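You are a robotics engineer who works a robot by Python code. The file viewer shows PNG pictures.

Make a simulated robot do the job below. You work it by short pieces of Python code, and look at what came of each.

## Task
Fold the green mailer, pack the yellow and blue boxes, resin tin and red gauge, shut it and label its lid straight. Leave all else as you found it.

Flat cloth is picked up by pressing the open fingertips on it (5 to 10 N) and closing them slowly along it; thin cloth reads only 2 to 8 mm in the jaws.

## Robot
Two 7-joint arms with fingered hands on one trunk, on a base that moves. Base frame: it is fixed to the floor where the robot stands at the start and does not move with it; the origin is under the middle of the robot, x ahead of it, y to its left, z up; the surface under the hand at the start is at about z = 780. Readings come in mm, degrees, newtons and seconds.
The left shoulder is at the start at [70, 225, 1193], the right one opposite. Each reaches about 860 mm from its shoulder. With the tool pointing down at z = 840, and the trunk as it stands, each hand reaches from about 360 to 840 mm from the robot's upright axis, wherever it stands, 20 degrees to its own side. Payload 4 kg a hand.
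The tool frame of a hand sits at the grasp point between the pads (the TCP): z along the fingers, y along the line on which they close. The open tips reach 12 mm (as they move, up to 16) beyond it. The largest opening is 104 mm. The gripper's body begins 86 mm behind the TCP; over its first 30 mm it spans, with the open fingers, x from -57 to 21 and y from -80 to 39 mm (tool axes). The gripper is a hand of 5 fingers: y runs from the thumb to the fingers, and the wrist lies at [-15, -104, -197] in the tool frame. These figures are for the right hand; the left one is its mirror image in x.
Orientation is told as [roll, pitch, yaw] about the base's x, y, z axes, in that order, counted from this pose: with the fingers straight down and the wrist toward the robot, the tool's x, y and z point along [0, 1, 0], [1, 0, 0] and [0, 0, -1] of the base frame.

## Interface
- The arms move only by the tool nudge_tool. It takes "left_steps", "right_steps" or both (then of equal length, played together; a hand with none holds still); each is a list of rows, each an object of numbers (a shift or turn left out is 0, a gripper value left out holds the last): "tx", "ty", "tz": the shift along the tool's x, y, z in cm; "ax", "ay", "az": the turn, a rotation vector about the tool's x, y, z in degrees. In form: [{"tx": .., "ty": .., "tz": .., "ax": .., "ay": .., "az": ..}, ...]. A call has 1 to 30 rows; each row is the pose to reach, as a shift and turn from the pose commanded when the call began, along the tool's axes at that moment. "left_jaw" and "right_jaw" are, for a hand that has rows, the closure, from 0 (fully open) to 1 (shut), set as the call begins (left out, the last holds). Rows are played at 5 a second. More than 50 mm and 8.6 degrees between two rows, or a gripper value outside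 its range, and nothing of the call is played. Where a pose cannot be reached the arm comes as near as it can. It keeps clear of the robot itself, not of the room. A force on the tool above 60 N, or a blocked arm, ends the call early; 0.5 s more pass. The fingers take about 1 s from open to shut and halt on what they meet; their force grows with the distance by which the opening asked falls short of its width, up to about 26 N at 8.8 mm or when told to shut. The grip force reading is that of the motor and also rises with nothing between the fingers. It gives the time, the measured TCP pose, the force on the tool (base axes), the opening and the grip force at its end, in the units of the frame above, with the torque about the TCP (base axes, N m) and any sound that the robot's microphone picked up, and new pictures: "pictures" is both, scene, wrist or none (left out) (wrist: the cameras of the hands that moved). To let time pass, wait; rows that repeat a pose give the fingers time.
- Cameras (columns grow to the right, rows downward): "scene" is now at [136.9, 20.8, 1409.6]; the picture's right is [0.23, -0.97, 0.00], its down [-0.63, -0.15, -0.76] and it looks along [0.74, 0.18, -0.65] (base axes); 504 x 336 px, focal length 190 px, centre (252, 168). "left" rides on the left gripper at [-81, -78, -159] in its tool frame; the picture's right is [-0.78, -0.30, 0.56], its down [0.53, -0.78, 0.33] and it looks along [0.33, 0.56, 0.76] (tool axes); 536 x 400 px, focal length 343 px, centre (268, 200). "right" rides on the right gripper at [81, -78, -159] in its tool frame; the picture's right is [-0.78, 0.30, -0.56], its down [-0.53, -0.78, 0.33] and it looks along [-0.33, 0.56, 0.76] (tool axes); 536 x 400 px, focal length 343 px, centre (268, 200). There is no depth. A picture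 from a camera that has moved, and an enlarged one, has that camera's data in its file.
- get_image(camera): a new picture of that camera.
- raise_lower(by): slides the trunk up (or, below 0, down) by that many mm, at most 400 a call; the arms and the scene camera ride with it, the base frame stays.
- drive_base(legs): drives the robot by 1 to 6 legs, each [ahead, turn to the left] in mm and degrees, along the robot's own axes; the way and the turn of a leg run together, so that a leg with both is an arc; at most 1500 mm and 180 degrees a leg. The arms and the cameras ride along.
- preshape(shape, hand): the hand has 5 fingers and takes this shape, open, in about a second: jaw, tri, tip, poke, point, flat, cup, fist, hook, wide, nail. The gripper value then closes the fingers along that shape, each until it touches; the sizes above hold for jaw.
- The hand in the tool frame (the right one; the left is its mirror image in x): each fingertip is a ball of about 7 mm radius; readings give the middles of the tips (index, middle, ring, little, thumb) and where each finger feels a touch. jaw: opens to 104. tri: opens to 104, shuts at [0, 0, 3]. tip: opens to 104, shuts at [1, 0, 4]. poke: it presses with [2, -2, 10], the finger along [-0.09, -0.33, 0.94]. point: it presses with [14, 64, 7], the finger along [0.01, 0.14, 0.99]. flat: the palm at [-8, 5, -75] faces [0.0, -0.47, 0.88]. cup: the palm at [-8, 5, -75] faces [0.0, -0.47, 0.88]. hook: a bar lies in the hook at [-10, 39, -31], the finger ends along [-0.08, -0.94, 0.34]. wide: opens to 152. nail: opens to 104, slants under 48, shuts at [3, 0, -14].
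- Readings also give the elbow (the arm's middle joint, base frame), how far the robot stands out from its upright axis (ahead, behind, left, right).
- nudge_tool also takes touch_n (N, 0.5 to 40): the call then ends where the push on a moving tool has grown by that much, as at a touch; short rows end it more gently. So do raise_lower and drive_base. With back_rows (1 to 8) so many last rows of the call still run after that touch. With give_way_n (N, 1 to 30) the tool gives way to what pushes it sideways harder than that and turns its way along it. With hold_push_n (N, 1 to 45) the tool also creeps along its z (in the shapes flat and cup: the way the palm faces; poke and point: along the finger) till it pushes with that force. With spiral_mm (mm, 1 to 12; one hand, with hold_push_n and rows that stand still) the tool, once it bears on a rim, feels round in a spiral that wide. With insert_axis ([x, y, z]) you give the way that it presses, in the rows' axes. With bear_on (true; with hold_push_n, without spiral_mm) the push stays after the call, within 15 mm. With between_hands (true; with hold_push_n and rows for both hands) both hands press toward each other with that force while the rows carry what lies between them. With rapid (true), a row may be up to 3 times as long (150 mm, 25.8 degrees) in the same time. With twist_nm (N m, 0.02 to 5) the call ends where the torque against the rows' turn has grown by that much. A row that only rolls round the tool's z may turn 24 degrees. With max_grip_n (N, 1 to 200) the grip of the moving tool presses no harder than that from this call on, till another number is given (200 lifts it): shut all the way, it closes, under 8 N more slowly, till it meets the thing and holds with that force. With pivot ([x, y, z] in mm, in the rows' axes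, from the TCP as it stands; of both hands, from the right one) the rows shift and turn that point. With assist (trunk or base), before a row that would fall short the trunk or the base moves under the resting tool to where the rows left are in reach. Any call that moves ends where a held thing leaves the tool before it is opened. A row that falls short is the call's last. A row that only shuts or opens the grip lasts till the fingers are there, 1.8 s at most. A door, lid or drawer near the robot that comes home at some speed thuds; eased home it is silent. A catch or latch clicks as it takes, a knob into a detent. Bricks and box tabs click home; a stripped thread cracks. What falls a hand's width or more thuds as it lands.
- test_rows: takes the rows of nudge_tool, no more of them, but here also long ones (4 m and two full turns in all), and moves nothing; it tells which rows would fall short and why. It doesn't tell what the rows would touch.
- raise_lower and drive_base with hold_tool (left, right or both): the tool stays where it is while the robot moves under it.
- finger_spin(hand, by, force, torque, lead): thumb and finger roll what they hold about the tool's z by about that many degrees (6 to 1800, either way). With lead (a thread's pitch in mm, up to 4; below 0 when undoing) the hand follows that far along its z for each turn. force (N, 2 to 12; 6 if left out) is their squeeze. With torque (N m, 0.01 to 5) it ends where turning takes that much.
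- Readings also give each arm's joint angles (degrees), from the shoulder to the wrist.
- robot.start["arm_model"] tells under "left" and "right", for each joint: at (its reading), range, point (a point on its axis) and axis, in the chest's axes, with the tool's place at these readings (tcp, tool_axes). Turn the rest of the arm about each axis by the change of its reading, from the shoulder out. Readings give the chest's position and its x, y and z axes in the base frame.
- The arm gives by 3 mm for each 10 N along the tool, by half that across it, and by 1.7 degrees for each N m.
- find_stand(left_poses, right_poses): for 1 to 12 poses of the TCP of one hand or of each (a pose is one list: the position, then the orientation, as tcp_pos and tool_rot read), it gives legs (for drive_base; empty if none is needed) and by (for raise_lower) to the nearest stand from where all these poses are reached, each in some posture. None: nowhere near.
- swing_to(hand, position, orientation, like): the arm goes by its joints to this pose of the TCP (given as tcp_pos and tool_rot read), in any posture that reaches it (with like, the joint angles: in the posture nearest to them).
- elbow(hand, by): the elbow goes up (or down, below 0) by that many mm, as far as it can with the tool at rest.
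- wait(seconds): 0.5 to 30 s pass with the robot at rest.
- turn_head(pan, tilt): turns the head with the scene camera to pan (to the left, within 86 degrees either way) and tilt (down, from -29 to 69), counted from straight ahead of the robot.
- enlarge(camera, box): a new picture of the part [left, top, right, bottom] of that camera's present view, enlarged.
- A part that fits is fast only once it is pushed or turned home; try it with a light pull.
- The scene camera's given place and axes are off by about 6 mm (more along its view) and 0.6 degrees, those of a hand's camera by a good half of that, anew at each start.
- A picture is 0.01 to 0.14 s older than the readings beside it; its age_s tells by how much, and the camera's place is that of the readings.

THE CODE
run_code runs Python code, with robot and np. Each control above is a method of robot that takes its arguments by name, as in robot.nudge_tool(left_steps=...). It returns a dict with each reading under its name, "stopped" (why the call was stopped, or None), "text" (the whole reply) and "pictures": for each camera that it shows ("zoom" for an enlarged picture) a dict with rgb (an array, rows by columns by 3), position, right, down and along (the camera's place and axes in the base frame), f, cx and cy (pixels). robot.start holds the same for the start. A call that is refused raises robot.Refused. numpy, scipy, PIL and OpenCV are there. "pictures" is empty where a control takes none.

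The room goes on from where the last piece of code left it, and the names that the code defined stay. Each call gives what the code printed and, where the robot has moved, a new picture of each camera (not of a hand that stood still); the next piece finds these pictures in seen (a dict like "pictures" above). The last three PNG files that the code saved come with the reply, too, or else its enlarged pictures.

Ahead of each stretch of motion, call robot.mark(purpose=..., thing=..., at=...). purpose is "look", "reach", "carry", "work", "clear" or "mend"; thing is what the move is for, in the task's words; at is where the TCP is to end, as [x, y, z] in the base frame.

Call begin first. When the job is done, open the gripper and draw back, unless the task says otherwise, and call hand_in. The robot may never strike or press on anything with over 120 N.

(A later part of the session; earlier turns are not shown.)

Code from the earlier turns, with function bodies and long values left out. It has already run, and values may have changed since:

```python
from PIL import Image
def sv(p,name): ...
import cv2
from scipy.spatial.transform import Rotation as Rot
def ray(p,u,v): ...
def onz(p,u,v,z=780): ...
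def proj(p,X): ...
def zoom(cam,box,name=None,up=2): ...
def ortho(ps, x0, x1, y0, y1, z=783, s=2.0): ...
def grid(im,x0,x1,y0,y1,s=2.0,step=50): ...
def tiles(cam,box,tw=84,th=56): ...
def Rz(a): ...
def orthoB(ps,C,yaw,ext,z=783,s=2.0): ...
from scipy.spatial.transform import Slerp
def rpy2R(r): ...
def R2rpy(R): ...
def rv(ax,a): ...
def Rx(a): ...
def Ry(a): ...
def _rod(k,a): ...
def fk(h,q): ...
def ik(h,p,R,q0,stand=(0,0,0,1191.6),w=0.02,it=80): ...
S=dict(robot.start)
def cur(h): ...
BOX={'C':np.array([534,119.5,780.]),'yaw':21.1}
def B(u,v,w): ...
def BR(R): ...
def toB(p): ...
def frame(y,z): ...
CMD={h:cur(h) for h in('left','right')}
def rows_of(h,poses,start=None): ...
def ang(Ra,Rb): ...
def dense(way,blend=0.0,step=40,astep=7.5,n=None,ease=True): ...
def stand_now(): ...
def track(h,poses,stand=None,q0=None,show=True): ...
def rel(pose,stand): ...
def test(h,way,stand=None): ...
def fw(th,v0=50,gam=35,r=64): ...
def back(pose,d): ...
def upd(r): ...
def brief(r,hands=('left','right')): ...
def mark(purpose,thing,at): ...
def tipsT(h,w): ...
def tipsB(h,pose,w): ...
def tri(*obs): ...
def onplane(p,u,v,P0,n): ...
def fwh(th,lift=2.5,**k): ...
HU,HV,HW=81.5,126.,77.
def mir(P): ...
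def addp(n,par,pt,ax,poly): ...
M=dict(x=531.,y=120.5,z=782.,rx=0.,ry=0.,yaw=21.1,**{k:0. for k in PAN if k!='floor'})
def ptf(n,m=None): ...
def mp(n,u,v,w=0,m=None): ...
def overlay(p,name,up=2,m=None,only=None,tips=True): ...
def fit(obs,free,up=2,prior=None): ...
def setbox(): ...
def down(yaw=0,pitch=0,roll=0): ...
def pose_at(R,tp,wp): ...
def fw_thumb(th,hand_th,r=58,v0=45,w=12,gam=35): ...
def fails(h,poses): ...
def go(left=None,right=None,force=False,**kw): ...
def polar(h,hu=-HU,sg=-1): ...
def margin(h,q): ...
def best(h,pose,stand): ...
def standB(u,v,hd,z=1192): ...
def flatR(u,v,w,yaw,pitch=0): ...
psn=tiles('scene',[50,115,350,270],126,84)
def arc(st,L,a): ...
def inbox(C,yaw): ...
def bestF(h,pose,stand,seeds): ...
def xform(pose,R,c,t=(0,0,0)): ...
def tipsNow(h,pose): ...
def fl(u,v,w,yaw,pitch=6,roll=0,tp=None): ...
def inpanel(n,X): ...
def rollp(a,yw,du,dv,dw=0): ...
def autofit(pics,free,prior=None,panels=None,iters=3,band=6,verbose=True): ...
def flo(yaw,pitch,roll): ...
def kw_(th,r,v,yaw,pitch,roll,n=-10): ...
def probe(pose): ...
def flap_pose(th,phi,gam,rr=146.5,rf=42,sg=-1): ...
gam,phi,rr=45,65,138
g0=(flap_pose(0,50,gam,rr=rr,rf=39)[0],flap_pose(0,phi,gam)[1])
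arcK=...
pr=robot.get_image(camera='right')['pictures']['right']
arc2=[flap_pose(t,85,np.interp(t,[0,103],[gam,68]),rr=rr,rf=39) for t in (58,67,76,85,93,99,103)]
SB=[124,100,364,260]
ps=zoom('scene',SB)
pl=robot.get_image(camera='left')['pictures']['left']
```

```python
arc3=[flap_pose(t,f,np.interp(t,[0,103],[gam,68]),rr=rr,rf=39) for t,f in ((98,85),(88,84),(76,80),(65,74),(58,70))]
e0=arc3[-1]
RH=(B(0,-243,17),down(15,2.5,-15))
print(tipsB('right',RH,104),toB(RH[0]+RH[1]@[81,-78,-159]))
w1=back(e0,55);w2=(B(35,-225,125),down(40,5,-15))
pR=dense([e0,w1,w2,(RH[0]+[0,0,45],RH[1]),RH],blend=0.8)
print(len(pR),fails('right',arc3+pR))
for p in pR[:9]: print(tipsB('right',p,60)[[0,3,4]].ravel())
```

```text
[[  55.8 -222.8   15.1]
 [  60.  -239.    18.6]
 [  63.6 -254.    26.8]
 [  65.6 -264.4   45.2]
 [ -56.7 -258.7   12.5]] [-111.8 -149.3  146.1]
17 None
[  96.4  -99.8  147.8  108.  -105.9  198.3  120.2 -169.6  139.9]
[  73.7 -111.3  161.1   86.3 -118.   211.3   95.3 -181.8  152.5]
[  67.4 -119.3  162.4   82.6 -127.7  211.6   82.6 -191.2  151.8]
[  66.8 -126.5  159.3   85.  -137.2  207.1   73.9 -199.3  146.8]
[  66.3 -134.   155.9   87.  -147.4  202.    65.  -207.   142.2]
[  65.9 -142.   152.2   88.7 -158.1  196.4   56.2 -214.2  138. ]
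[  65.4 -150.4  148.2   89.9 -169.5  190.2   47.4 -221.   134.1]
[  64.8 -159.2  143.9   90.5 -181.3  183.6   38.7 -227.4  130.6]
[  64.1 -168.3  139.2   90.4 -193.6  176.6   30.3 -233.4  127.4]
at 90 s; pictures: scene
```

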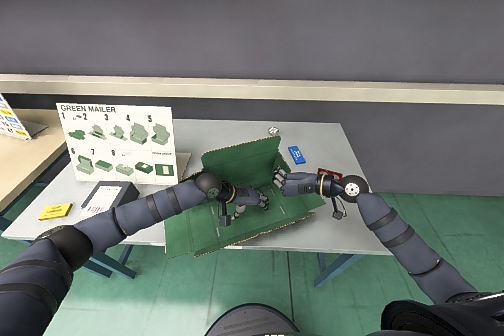

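```python
RH=(B(0,-246,17),down(15,2.4,15))
print(tipsB('right',RH,104),toB(RH[0]+RH[1]@[81,-78,-159]))
w2=(B(35,-230,115),down(42,8,-8))
pR=[e0]+dense([e0,w1,w2,(RH[0]+[0,0,45],down(20,4,10)),RH],blend=0.8)
mark('work','green mailer, back wall',e0[0])
r=go(right=arc3,quiet=True)
mark('reach','green mailer, right side panel',RH[0])
r=go(right=pR,rj=0.0)
ps=zoom('scene',SB,'a.png')
```

```text
[[  55.3 -224.4   18.1]
 [  59.7 -239.9   12.8]
 [  64.2 -256.8   12.2]
 [  68.6 -274.6   22.8]
 [ -57.  -260.7   12.6]] [ -91.9 -232.2  188.1]
t 98.4 stopped: None
   right_force: [0.1, 0.8, 1.2]
   right_wrist_torque: [0.01, -0.02, 0.02]
   right_grip_width: 101.8
   right_grasp_force: 0.1
   right_fingertips: [[6.1, 58.0, 3.3], [-11.1, 58.5, 4.1], [-28.7, 58.3, 0.4], [-43.3, 56.3, -19.0], [-0.2, -60.2, 2.7]]
   right_joint angles: [14.1, 47.1, -16.6, 92.2, 72.4, -58.1, -14.1]
   right joints allow a turn about the tool's z of: [110.0, -150.0]
   right tcpB [   0.2 -245.9   17.3] cmd err [0.2 0.1 0.3] 0.1
at 98 s; pictures: scene, right, a.png
```

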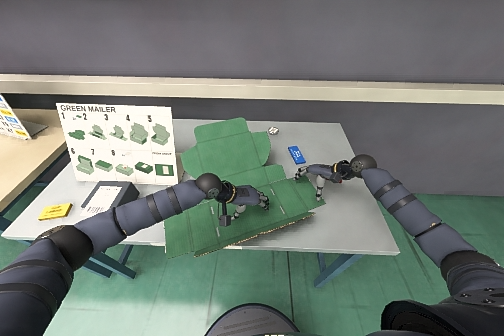

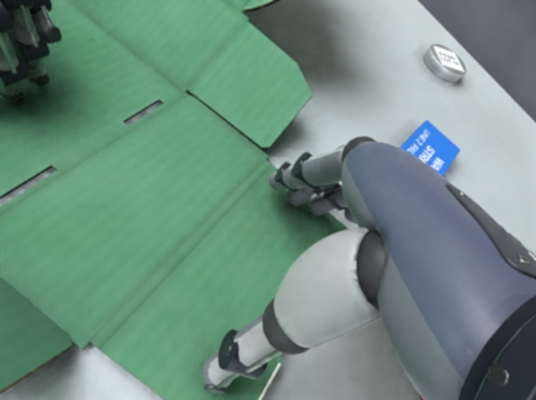

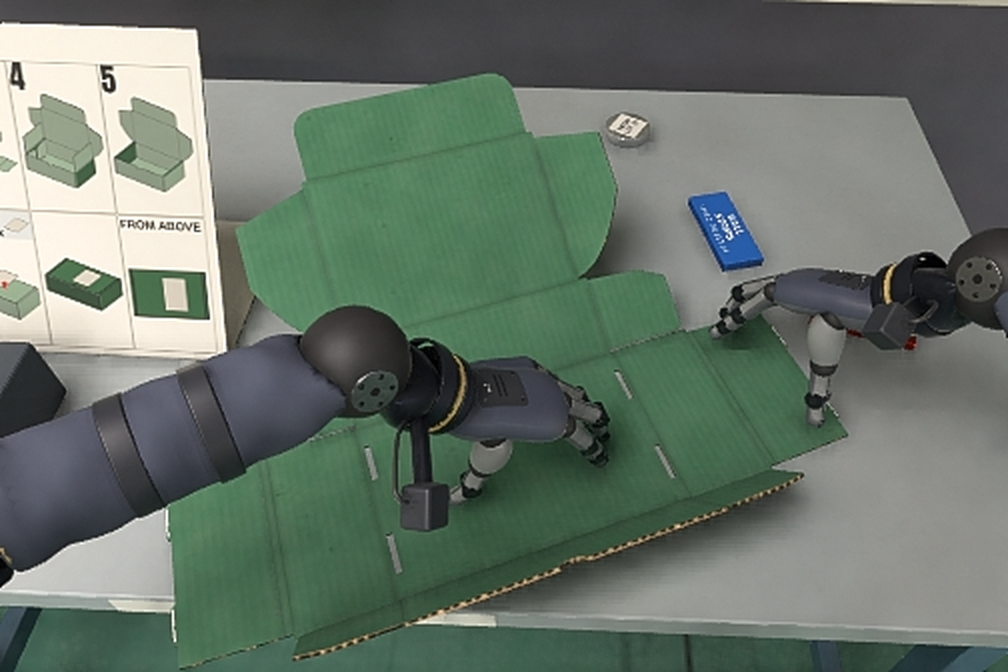

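```python
mark('work','green mailer, right side panel',RH[0]-[0,0,4])
r=go(right=[CMD['right']]*5,hold_push_n=26,bear_on=True)
ps=zoom('scene',SB);pr=robot.get_image(camera='right')['pictures']['right']
M.update(K=38,lid=2,dR=40)
autofit([ps,pr],['x','y','yaw','K','lid','F','dR','eKR'],band=12,iters=4);setbox()
overlay(ps,'a.png');overlay(pr,'b.png')
print(tipsNow('right',cur('right')))
for uv in((197,24),(207,140),(227,352)): print(ray(ps,uv[0]/2,uv[1]/2))
```

```text
t 99.9 stopped: None
   right_force: [0.7, -6.5, 25.9]
   right_mean force: [0.46, -3.43, 14.95]
   right_still pressing with: 26
   right_wrist_torque: [-0.14, -0.28, -0.1]
   right_grip_width: 96.8
   right_grasp_force: 0.1
   right_fingertips: [[6.1, 58.0, 3.3], [-11.0, 57.0, 3.6], [-28.7, 58.3, 0.4], [-43.3, 56.3, -19.0], [-1.3, -61.0, 1.5]]
   right_touch: [-, [-14.7, 59.4, 10.5], -, -, [-6.2, -67.7, 6.4]]
   right_joint angles: [13.7, 46.2, -16.8, 91.8, 71.4, -56.4, -14.7]
   right joints allow a turn about the tool's z of: [110.0, -140.0]
   right tcpB [   3.5 -242.8   14.5] cmd err [0. 0. 0.] 0.0
{'x': 526.8, 'y': 147.3, 'yaw': 34.9, 'K': 32.4, 'lid': -1.0, 'F': 56.9, 'dR': 42.3, 'eKR': 3.2} n 121 med res 0.43
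[[  59.  -222.1   16.3]
 [  62.6 -238.2   11.7]
 [  68.6 -255.1   10.5]
 [  70.7 -274.2   25.5]
 [ -53.7 -260.4    9.1]]
(array([ 189.4,   41. , 1398.9]), array([ 0.7,  0.6, -0.5]))
(array([ 189.4,   41. , 1398.9]), array([ 0.6,  0.6, -0.6]))
(array([ 189.4,   41. , 1398.9]), array([ 0.5,  0.5, -0.7]))
at 100 s; pictures: scene, right, a.png, b.png
```

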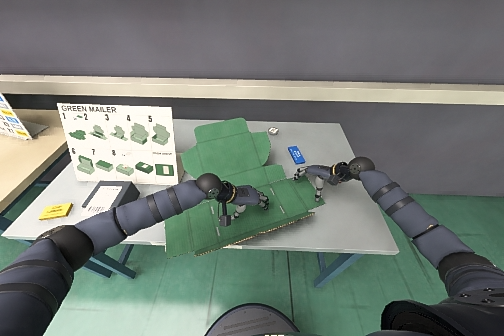

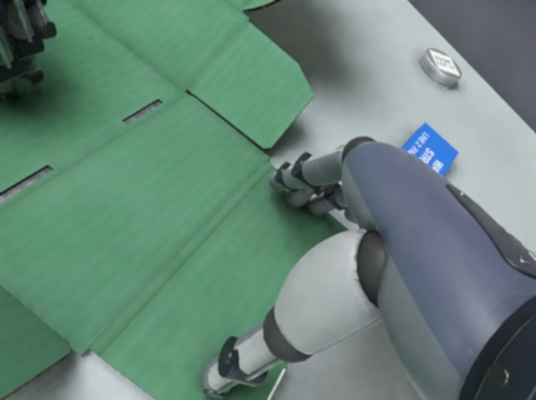

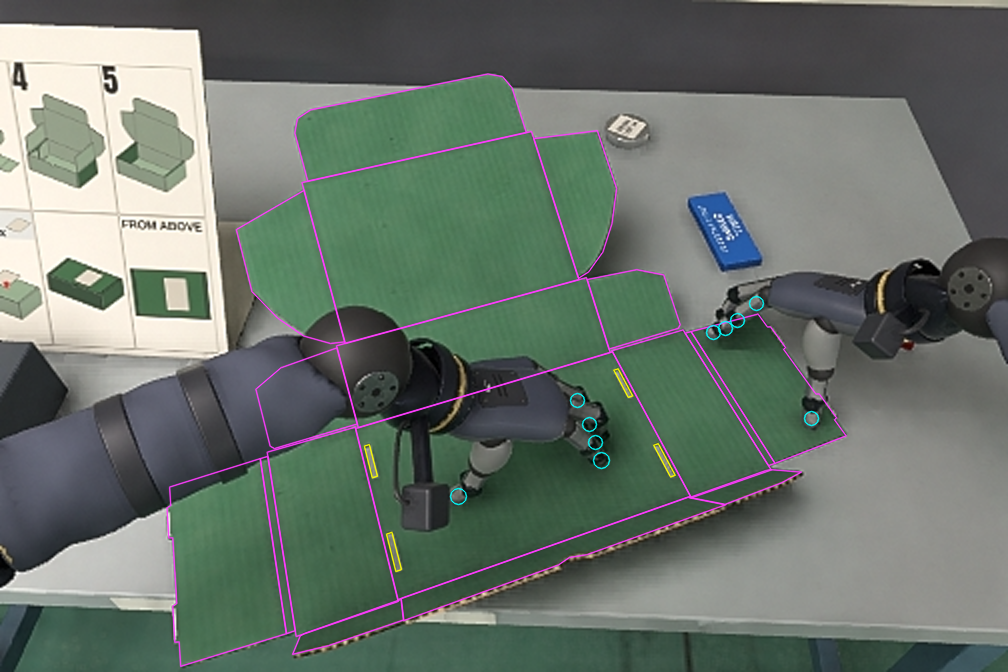

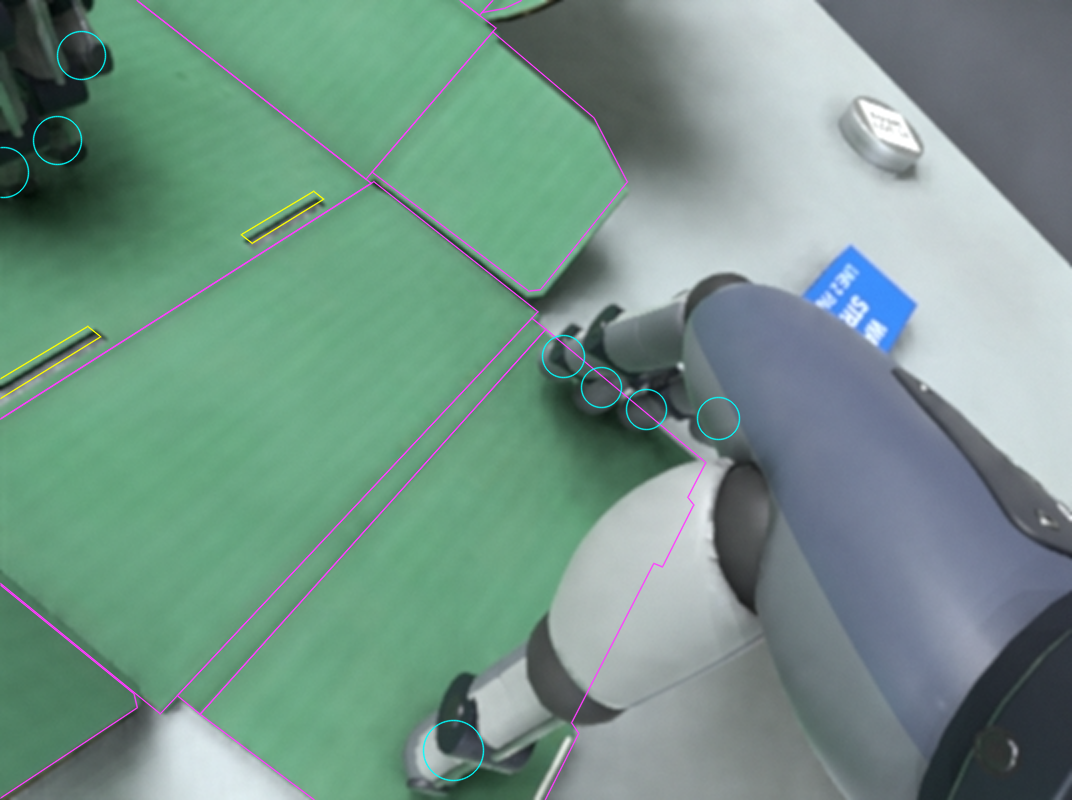

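```python
big=zoom('scene',[150,95,255,200],'a.png')
print(big['rgb'].shape)
for i,p in enumerate(psn[:4]): print(i,p['cx'],p['cy'],p['f'])
Image.fromarray(cv2.resize(np.vstack([psn[0]['rgb'],psn[1]['rgb']]),None,fx=2,fy=2)).save('b.png')
```

```text
(336, 504, 3)
0 808.0 212.0 758.7
1 808.0 -108.0 758.7
2 320.0 212.0 758.7
3 320.0 -108.0 758.7
at 100 s; pictures: a.png, b.png
```

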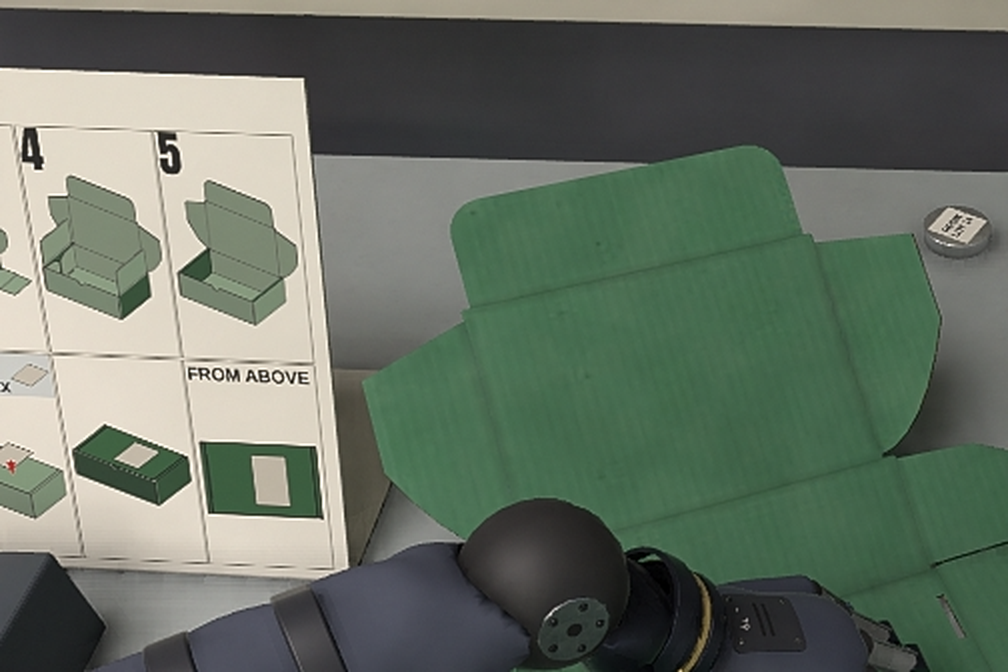

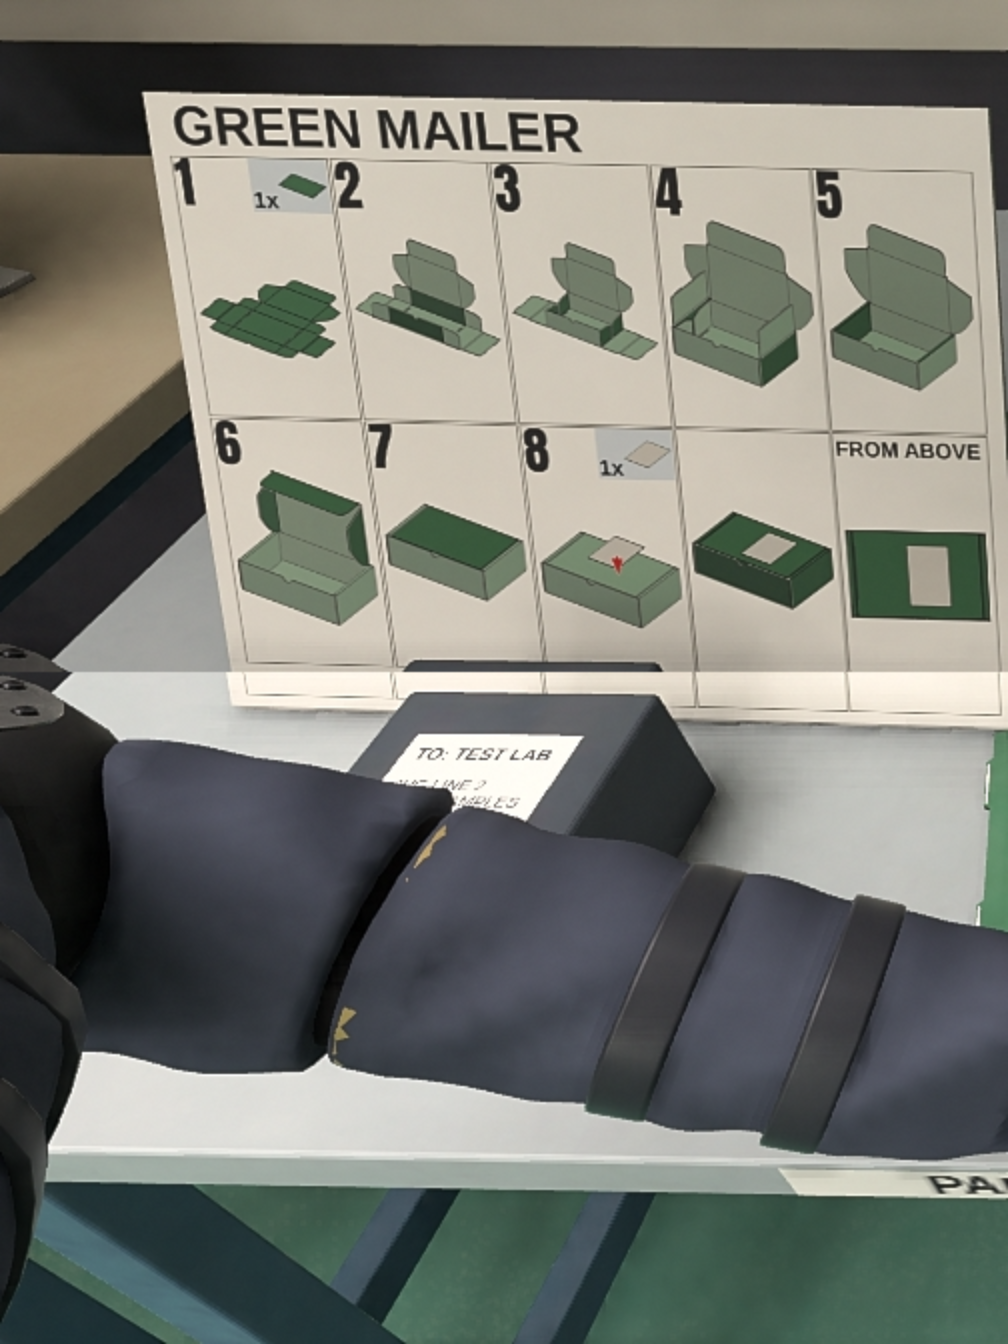

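```python
c0=np.array([563.9,445,781]);e=Rz(11.2)[:,0];nn=Rz(11.2)[:,1]
ctop=onplane(big,303/2,78/2,c0,nn);print(ctop,toB(ctop),toB(c0))
cup=(ctop-c0)/np.linalg.norm(ctop-c0);cH=np.linalg.norm(ctop-c0)
def card_dist(X):
    d=X-c0;a=np.clip(d@cup,0,cH);b=np.clip(d@nn,0,425);return np.linalg.norm(d-a*cup-b*nn)
def hand_pts(h,w=104):
    s=1 if h=='right' else -1;o=w/2+7;P=[]
    for x,zt in((6,3),(-11,4),(-28,0),(-43,-15)):
        P+=[((s*x,o,zt),8),((s*x,max(o-4,33),-38),11),((s*x*0.97,28,-80),12)]
    P+=[((0,-o,2),8),((0,-o-3,-22),11),((s*3,-o*0.5-25,-55),13),((s*2,-50,-90),19),((s*-15,-20,-110),24),((s*-35,-20,-110),22),((s*-15,-65,-150),36),((s*-15,-104,-197),46),((s*81,-78,-159),22)]
    return P
def clear_card(h,poses,w=104): return [round(min(card_dist(p+R@np.array(t))-r for t,r in hand_pts(h,w))) for p,R in poses]
def lowest(h,poses,w=104): return [round(min((p+R@np.array(t))[2]-r for t,r in hand_pts(h,w))-780.6) for p,R in poses]
LI=np.array([-6.4,58.5,3.2]);LR=np.array([27.5,60,0.5])
def scoop(th,r,v,psi,sig=78,n=-9,tp=LI,yaw=0):
    t=np.radians(th);ps_=np.radians(psi);s=np.radians(sig)
    c=np.array([HU,v,1.4])+r*np.array([np.cos(t),0,np.sin(t)])+n*np.array([-np.sin(t),0,np.cos(t)])
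    R=frame([np.sin(ps_),0,-np.cos(ps_)],-np.array([0,1,0])*np.sin(s)-np.array([np.cos(ps_),0,np.sin(ps_)])*np.cos(s))
    return pose_at(BR(Rz(yaw)@R),tp,B(*c))
CMD['left']=cur('left');L0=CMD['left']
pre=scoop(32,112,205,58,n=-16);ins=scoop(32,130,143,58,n=-19)
w1=(L0[0]+[0,0,70],L0[1]);w2=(pre[0]+Rz(BOX['yaw'])@np.array([-45,-5,55]),Slerp([0,1],Rot.from_matrix([L0[1],pre[1]]))(0.8).as_matrix())
pL=dense([L0,w1,w2,pre,ins],blend=0.5)
print(len(pL),clear_card('left',pL),lowest('left',pL))
for p in pL[-7:]: print(np.array([inpanel('lid',B(*t)) for t in tipsB('left',p,104)]).ravel())
push=[scoop(t,np.interp(t,[32,90],[130,140]),143,np.interp(t,[32,90,165],[58,88,105]),sig=np.interp(t,[32,90,165],[78,70,66])) for t in np.arange(34,150,9)]
print(fails('left',pL[:30]));print(fails('left',pL[2::3]+push))
track('left',pL+push,show=5)
```

```text
[ 707.9  473.5 1046. ] [335.1 164.2 265.4] [200.6 223.1   0.4]
23 [251, 265, 259, 243, 229, 211, 193, 177, 164, 146, 130, 118, 105, 93, 85, 82, 80, 69, 55, 42, 30, 20, 27] [15, 52, 67, 68, 71, 73, 76, 80, 84, 86, 85, 84, 81, 79, 76, 74, 70, 54, 35, 16, 3, 6, 8]
[192.3 181.8  64.5 182.  188.4  52.6 174.1 199.2  41.4 172.7 218.8  33.3 111.1 214.4 143.9]
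[194.4 190.2  45.6 182.6 195.9  34.7 172.9 206.1  24.5 168.9 225.5  16.8 117.5 214.2 132.1]
[194.7 195.8  23.2 181.6 200.5  13.4 170.1 209.9   4.2 163.8 228.9  -2.8 123.4 211.6 116.1]
[194.3 201.1   1.1 180.1 204.7  -7.5 167.1 213.1 -15.6 158.5 231.5 -21.6 129.9 209.2  99.8]
[196.4 195.6 -15.6 181.4 198.2 -23.2 167.4 205.7 -30.4 157.2 223.6 -35.7 137.8 198.3  87. ]
[206.3 161.7 -18.6 191.3 164.2 -26.2 177.1 171.7 -33.3 166.8 189.4 -38.5 148.3 163.9  84.3]
[211.6 143.3 -19.4 196.6 145.8 -27.  182.5 153.3 -34.1 172.2 171.1 -39.3 153.6 145.5  83.4]
None
None
0 [ 55.  22. -79.  94.  68. -49. -16.] 0.0 0.0 elb [ 330.  331. -175.] wr [ 457.   48. -194.]
5 [ 54.  34. -69.  99.  82. -49.  -5.] 0.0 0.0 elb [ 304.  393. -163.] wr [ 480.  137. -155.]
10 [ 45.  46. -59.  97.  98. -42.   7.] 0.0 0.0 elb [ 248.  450. -164.] wr [ 485.  249. -178.]
15 [ 37.  56. -53.  97. 112. -35.  24.] 0.0 0.0 elb [ 198.  490. -150.] wr [ 465.  337. -196.]
20 [ 35.  52. -58.  87. 115. -23.  47.] 0.0 0.0 elb [ 203.  476. -169.] wr [ 469.  343. -260.]
25 [ 48.  55. -75.  99.  77.  -9.  85.] 0.1 0.0 elb [ 227.  483. -134.] wr [ 449.  285. -224.]
30 [  8.  53. -39. 122.  20. -17. 103.] 0.0 0.0 elb [ 116.  482. -203.] wr [ 332.  260. -221.]
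35 [-21.  42. -27. 125.  -4.  -7.  96.] 0.0 0.0 elb [  -4.  437. -242.] wr [ 230.  239. -289.]
at 100 s; pictures: scene
```

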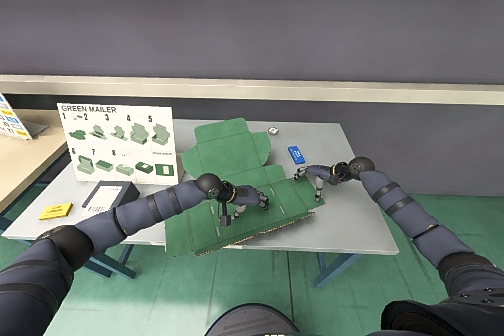

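```python
LT=[np.array(t) for t in((-6.4,58.5,3.2),(11,58.7,3.6),(27.7,60,0.5),(43,56.3,-18.5))]
def scoop2(th,r,v,psi,sig,n=-9,yaw=0):
    p,R=scoop(th,r,v,psi,sig,n,yaw=yaw);t=np.radians(th);N=Rz(BOX['yaw'])@np.array([-np.sin(t),0,np.cos(t)]);D=Rz(BOX['yaw'])@np.array([np.cos(t),0,np.sin(t)])
    off=[(R@(a-LI))@N for a in LT];k=int(np.argmax(off));w=np.exp(np.array(off)/4);w/=w.sum()
    return p-N*max(off)-D*sum(wi*(R@(a-LI))@D for wi,a in zip(w,LT)),R
pre=scoop(32,122,200,56,sig=70,n=-16);ins=scoop(32,132,141,56,sig=70,n=-19)
w2=(pre[0]+Rz(BOX['yaw'])@np.array([-45,-5,55]),Slerp([0,1],Rot.from_matrix([L0[1],pre[1]]))(0.8).as_matrix())
pL=dense([L0,w1,w2,pre,ins],blend=0.5)
ths=[34,42,52,63,74,85,96,107,118,128,138,147,155,161,166,168]
push=[scoop2(t,np.interp(t,[32,90],[132,140]),np.interp(t,[60,130],[141,132]),np.interp(t,[32,90,168],[56,76,88]),np.interp(t,[32,90,168],[70,62,58])) for t in ths]
print(len(pL),clear_card('left',pL[-6:]+push[:4]),lowest('left',pL[-6:]+push))
for t,p in list(zip(ths,push))[::3]+[(ths[-1],push[-1])]:
    m=dict(M,K=t,lid=0);R_,t_=ptf('lid',m);print(t,np.array([R_.T@(B(*x)-t_) for x in tipsB('left',p,104)]).ravel())
print(fails('left',pL));print(fails('left',pL[2::3]+push))
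track('left',pL+push,show=3)
```

```text
22 [68, 54, 40, 27, 18, 26, 33, 45, 63, 89] [69, 49, 29, 14, 13, 14, 29, 46, 69, 93, 111, 124, 128, 126, 118, 107, 92, 75, 59, 46, 34, 30]
34 [217.9 141.3  -9.6 202.9 146.3 -15.9 189.5 155.9 -21.5 181.3 175.2 -24.9 167.5 144.3  97.3]
63 [236.5 141.   -9.5 220.7 147.  -10.5 206.8 157.7 -11.4 199.3 177.5 -11.9 223.9 144.3 107.9]
96 [248.9 136.7 -22.3 234.3 143.9 -17.3 221.9 155.5 -13.  216.2 175.8 -11.  282.9 140.5  90.8]
128 [241.3 132.6 -33.7 230.7 140.3 -22.8 221.9 152.2 -13.6 218.1 172.7  -9.6 323.1 136.5  51.4]
155 [230.5 132.4 -38.6 225.1 140.4 -24.6 220.6 152.6 -12.9 218.9 173.2  -8.3 339.  136.4   8. ]
168 [225.  132.4 -39.2 222.4 140.5 -24.5 220.3 152.9 -12.3 219.4 173.6  -7.6 340.4 136.4 -14.2]
168 [225.  132.4 -39.2 222.4 140.5 -24.5 220.3 152.9 -12.3 219.4 173.6  -7.6 340.4 136.4 -14.2]
None
None
0 [ 55.  22. -79.  94.  68. -49. -16.] 0.0 0.0 elb [ 330.  331. -175.] wr [ 457.   48. -193.]
3 [ 57.  28. -73.  99.  75. -52.  -8.] 0.0 0.0 elb [ 326.  363. -157.] wr [ 471.   88. -145.]
6 [ 53.  36. -67.  98.  83. -49.   1.] 0.0 0.0 elb [ 297.  404. -159.] wr [ 487.  159. -151.]
9 [ 49.  43. -62.  98.  91. -47.  10.] 0.0 0.0 elb [ 268.  438. -157.] wr [ 494.  225. -158.]
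12 [ 46.  50. -58.  96.  99. -44.  22.] 0.0 0.0 elb [ 239.  466. -150.] wr [ 491.  285. -164.]
15 [ 43.  56. -55.  96. 105. -41.  36.] 0.0 0.0 elb [ 214.  488. -138.] wr [ 483.  336. -167.]
18 [ 41.  53. -57.  88. 105. -35.  51.] 0.0 0.0 elb [ 216.  480. -152.] wr [ 490.  347. -213.]
21 [ 46.  45. -63.  84.  96. -31.  67.] 0.0 0.0 elb [ 252.  446. -164.] wr [ 514.  291. -226.]
24 [ 49.  52. -66.  98.  82. -29.  81.] 0.0 0.0 elb [ 240.  475. -135.] wr [ 480.  282. -176.]
27 [ 46.  60. -63. 120.  50. -31. 105.] 0.0 0.0 elb [ 206.  502. -119.] wr [ 399.  259. -133.]
30 [ 31.  62. -58. 135.  22. -37. 119.] 0.0 0.0 elb [ 164.  510. -139.] wr [ 310.  235. -147.]
33 [ 13.  60. -58. 138.  -4. -37. 125.] 0.0 0.0 elb [ 120.  503. -172.] wr [ 246.  220. -197.]
36 [  2.  56. -57. 134. -19. -33. 128.] 0.0 0.0 elb [  88.  491. -196.] wr [ 219.  214. -244.]
37 [  1.  56. -57. 134. -21. -33. 128.] 0.1 0.0 elb [  84.  489. -198.] wr [ 217.  213. -249.]
at 100 s; pictures: scene
```

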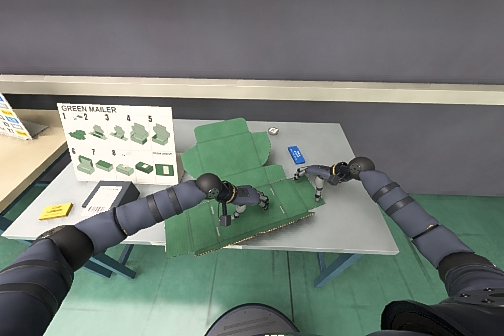

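```python
CMD['left']=cur('left');CMD['right']=cur('right');L0=CMD['left']
w1=(L0[0]+[0,0,75],L0[1]);w2=(w2[0]+[0,0,8],w2[1])
pL=dense([L0,w1,w2],blend=0.7)
Rr=(CMD['right'][0]+Rz(BOX['yaw'])@np.array([0,-2.5,0]),CMD['right'][1])
mark('reach','green mailer, lid',ins[0])
r=go(left=pL,right=[Rr])
CMD['left']=cur('left')
r=go(left=dense([CMD['left'],pre,ins],blend=0.4,step=30))
ps=zoom('scene',SB);overlay(ps,'a.png')
```

```text
t 104.0 stopped: None
   left_force: [0.3, 0.0, -0.5]
   left_wrist_torque: [-0.02, 0.01, 0.01]
   left_grip_width: 97.4
   left_grasp_force: 0.1
   left_fingertips: [[-5.7, 60.1, 1.8], [10.4, 59.0, 4.1], [27.9, 60.7, 0.4], [43.4, 56.0, -18.2], [0.0, -58.3, 0.8]]
   left_joint angles: [45.2, 55.8, -56.7, 94.9, 103.5, -42.6, 40.5]
   right_force: [-5.6, -4.3, 27.8]
   right_wrist_torque: [0.04, -0.32, 0.15]
   right_grip_width: 103.7
   right_grasp_force: 0.1
   right_fingertips: [[6.1, 58.0, 3.3], [-10.7, 60.3, 4.4], [-28.2, 60.4, 0.3], [-43.3, 56.3, -19.0], [-0.5, -61.2, 0.7]]
   right_touch: [-, [-15.1, 63.0, 11.3], -, -, [-3.8, -66.2, 5.9]]
   right_joint angles: [13.9, 46.4, -16.9, 91.6, 72.1, -56.9, -15.3]
   left joints allow a turn about the tool's z of: [110.0, -130.0]
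   right joints allow a turn about the tool's z of: [110.0, -140.0]
   left tcpB [100.1 197.8 136.1] cmd err [ 2.9 -2.4 -8. ] 2.1
   right tcpB [   4.2 -243.7   14.4] cmd err [-0.5  2.5 -0.1] 0.7
t 107.2 stopped: None
   left_force: [-0.2, 1.2, -1.1]
   left_wrist_torque: [0.03, -0.01, 0.05]
   left_grip_width: 96.6
   left_grasp_force: 0.1
   left_fingertips: [[-5.9, 55.0, 2.8], [10.4, 59.0, 4.1], [27.9, 60.7, 0.4], [43.4, 56.0, -18.2], [0.3, -60.1, 0.9]]
   left_touch: [[-15.5, 39.4, -40.5], -, -, -, -]
   left_joint angles: [45.0, 44.2, -61.8, 83.0, 95.4, -32.3, 65.7]
   left joints allow a turn about the tool's z of: [100.0, -100.0]
   left tcpB [154.6 144.9  81.1] cmd err [ 2.4 -1.3 -2.8] 0.4
at 108 s; pictures: scene, left, a.png
```

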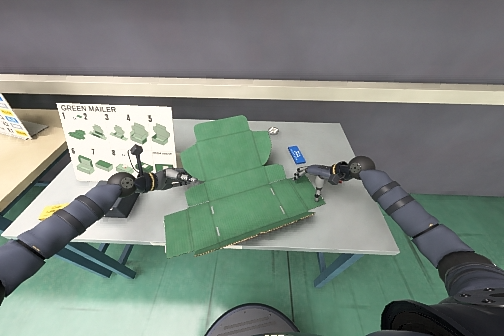

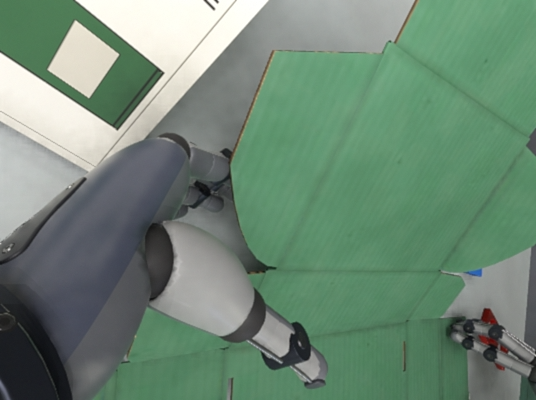

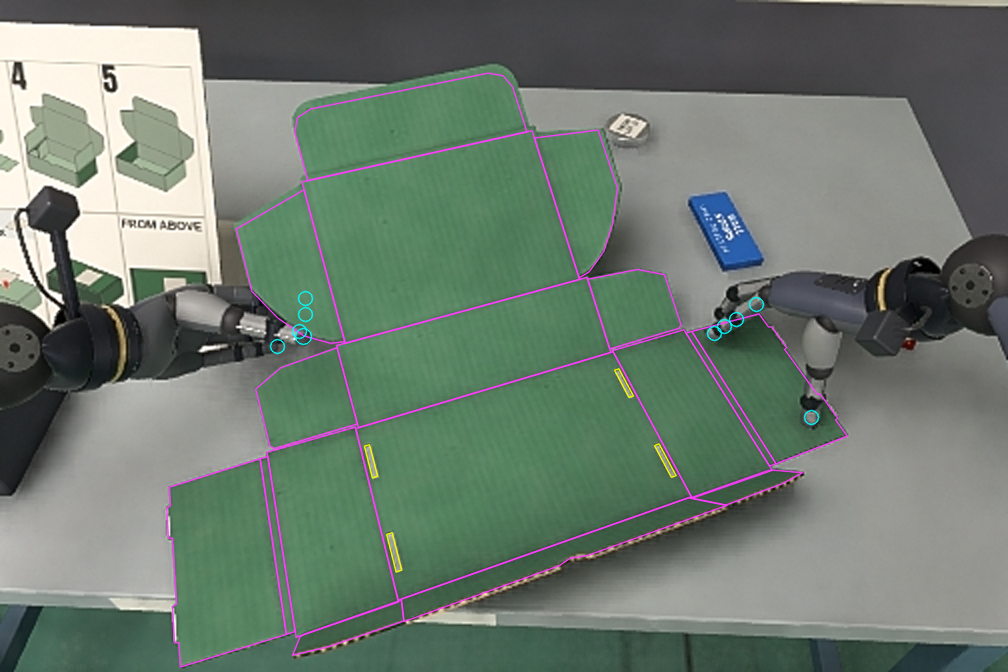

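```python
push=[scoop2(t,np.interp(t,[32,90],[132,138]),np.interp(t,[100,140],[141,131]),np.interp(t,[32,90,168],[56,76,88]),np.interp(t,[32,90,168],[70,62,58]),n=np.interp(t,[32,63,110],[-17,-14,-9])) for t in ths]
mark('work','green mailer, back wall',push[-1][0])
r=go(left=push[:8])
print(S['right_force'],S['right_wrist_torque'])
ps=zoom('scene',SB);pl=robot.get_image(camera='left')['pictures']['left']
M.update(K=106,lid=3)
autofit([ps,pl],['x','y','yaw','K','lid','F','dL'],band=12,iters=4)
overlay(ps,'a.png');overlay(pl,'b.png')
```

```text
t 110.0 stopped: None
   left_force: [1.1, 3.4, -1.2]
   left_wrist_torque: [0.0, 0.02, 0.11]
   left_grip_width: 97.4
   left_grasp_force: 0.1
   left_fingertips: [[-6.6, 59.4, 2.5], [10.7, 60.4, 4.3], [27.9, 60.7, 0.4], [43.4, 56.0, -18.2], [-0.7, -59.4, 1.3]]
   left_touch: [[-5.7, 53.5, 4.9], [8.1, 58.6, 7.5], -, -, -]
   left_joint angles: [33.7, 62.1, -56.5, 130.7, 33.9, -35.2, 112.6]
   left joints allow a turn about the tool's z of: [360.0, -110.0]
   left tcpB [  2.5 146.7 173.5] cmd err [ 1.5  1.6 -0.5] 0.1
[-4.0, -2.0, 27.3] [-0.1, -0.1, 0.15]
{'x': 525.6, 'y': 144.4, 'yaw': 35.6, 'K': 104.9, 'lid': 10.8, 'F': 65.1, 'dL': -12.9} n 123 med res 2.01
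at 111 s; pictures: scene, right, left, a.png, b.png
```

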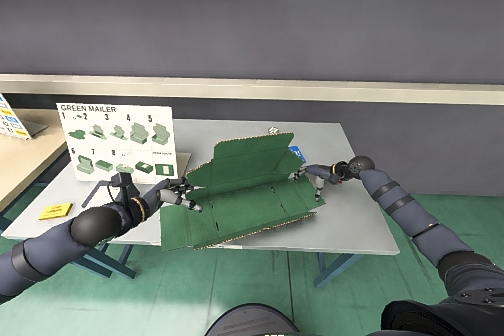

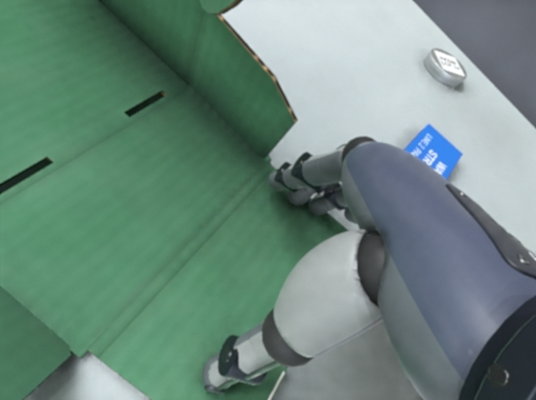

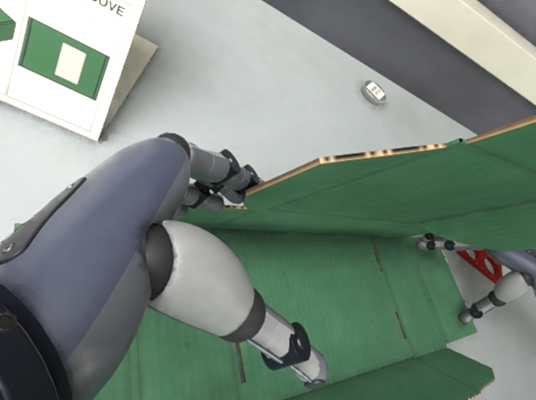

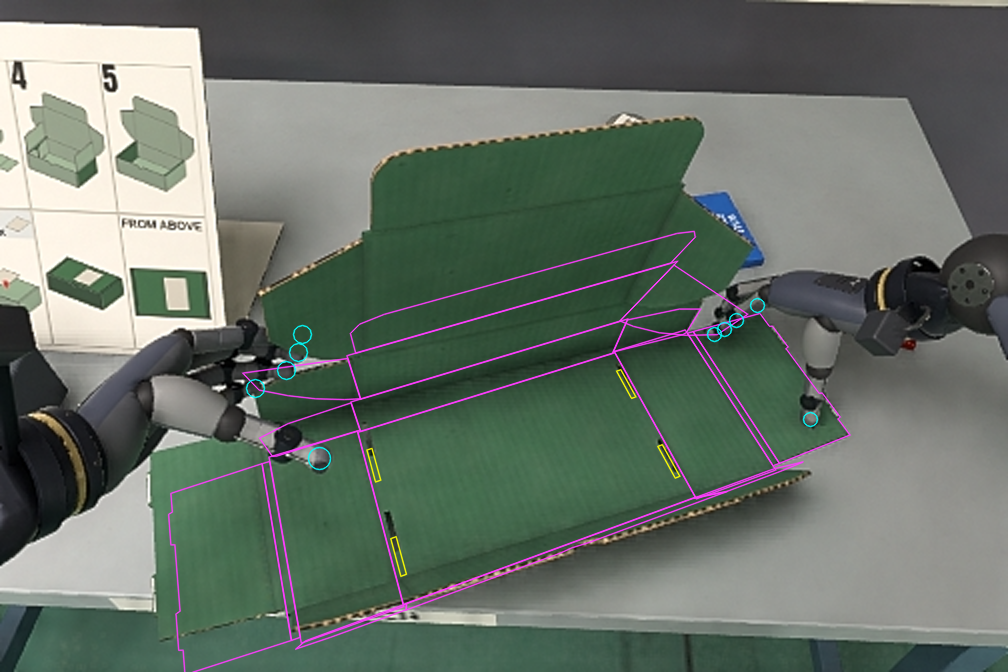

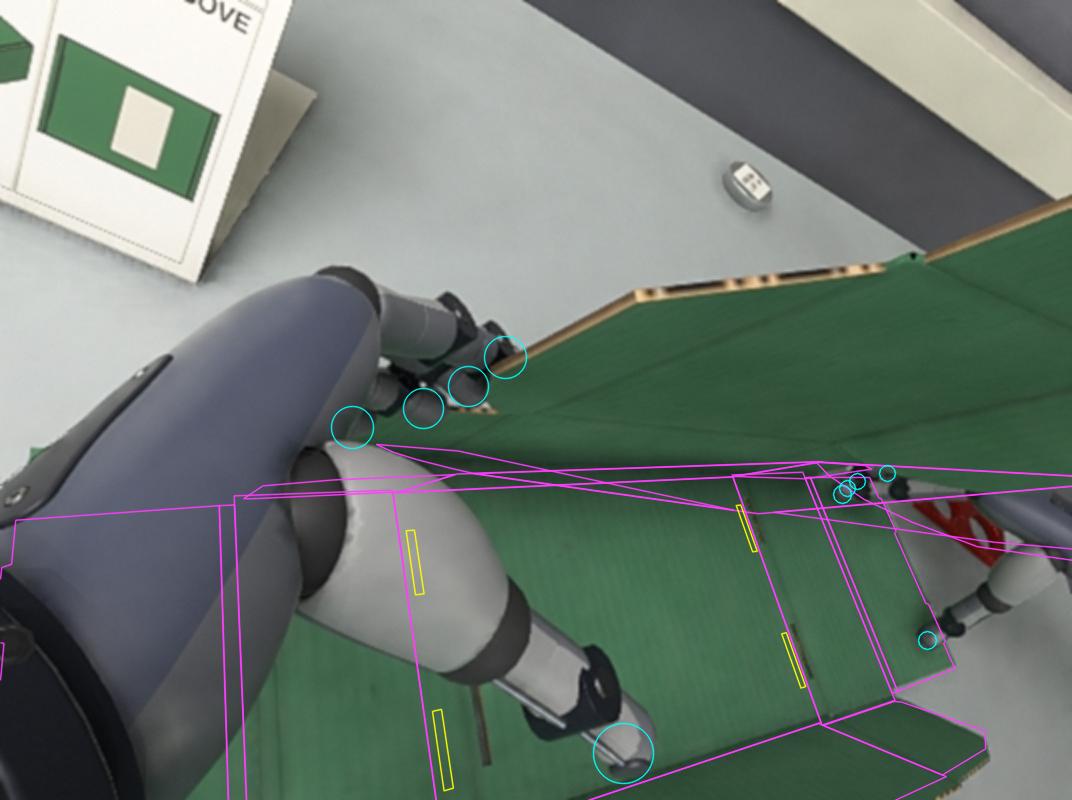

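```python
pr=robot.get_image(camera='right')['pictures']['right']
M.update(x=526.8,y=147.3,yaw=34.9,F=57,K=100,lid=0,dL=0,z=795,rx=6)
obs=[(ps,'iL',(76,285,1.4),151,453),(ps,'iL',(-76,285,1.4),159,640),(ps,'iR',(-76,-285,1.4),848,435),(ps,'floor',(-43.5,120,1.4),392,530),(ps,'floor',(-43.5,-120,1.4),669,456),(ps,'floor',(43.5,-120,1.4),627,381),
(ps,'dL',(287.5,183,0),259,292),(ps,'dR',(287.5,-183,0),752,248),(ps,'lid',(318,115.5,0),362,232),(ps,'lid',(318,-115.5,0),685,186),(ps,'eFR',(-140,-200,0),811,473),(ps,'eFL',(-140,200,0),292,629),
(pl,'dL',(227,183,0),638,296),(pl,'dL',(287.5,183,0),884,268),(pl,'floor',(-43.5,-120,1.4),801,651),(pl,'iR',(-76,-285,1.4),954,667),
(pr,'floor',(43.5,-120,1.4),145*2,104*2),(pr,'eKR',(140,-200,0),275*2,77*2),(pr,'eKR',(88,-200,0),296*2,119*2)]
fit(obs,['x','y','z','rx','ry','yaw','F','K','lid','dL','dR','oR','iR','eKR'],prior=dict(ry=.5,dL=.1,oR=.1,iR=.1,eKR=.1))
overlay(ps,'a.png');overlay(pl,'b.png')
P,R=cur('left')
for t in S['left_fingertips']: print(inpanel('lid',P+R@np.array(t)),toB(P+R@np.array(t)))
for n,uv in(('floor',(81,126)),('floor',(-81,126)),('floor',(81,-126)),('iL',(0,285))):print(n,uv,toB(mp(n,*uv)))
```

```text
{'x': 521.2, 'y': 143.4, 'z': 819.3, 'rx': 9.7, 'ry': -6.3, 'yaw': 35.9, 'F': 65.2, 'K': 101.4, 'lid': -9.1, 'dL': 7.3, 'dR': 62.2, 'oR': 6.0, 'iR': 1.2, 'eKR': -10.6} res mm [15.   8.7  1.4  3.4  1.   7.8 10.3 11.  13.7 15.7  3.1  3.3 25.  15.2  5.9  0.4 12.7 22.5 10.6]
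[175.9 158.3 -18.8] [ 61.6 141.5 166.2]
[159.6 162.4 -14.3] [ 59.4 148.3 150.3]
[145.3 171.9 -10.2] [ 57.1 160.  137.4]
[138.5 194.9  -4.4] [ 51.5 183.8 133.8]
[210.8 169.3  94.4] [-55.7 145.1 185.2]
floor (81, 126) [ 69.2 125.6  68.7]
floor (-81, 126) [-91.8 122.8  51. ]
floor (81, -126) [  78.2 -122.6   26.3]
iL (0, 285) [-17.3 280.2  90.2]
at 113 s; pictures: a.png, b.png
```

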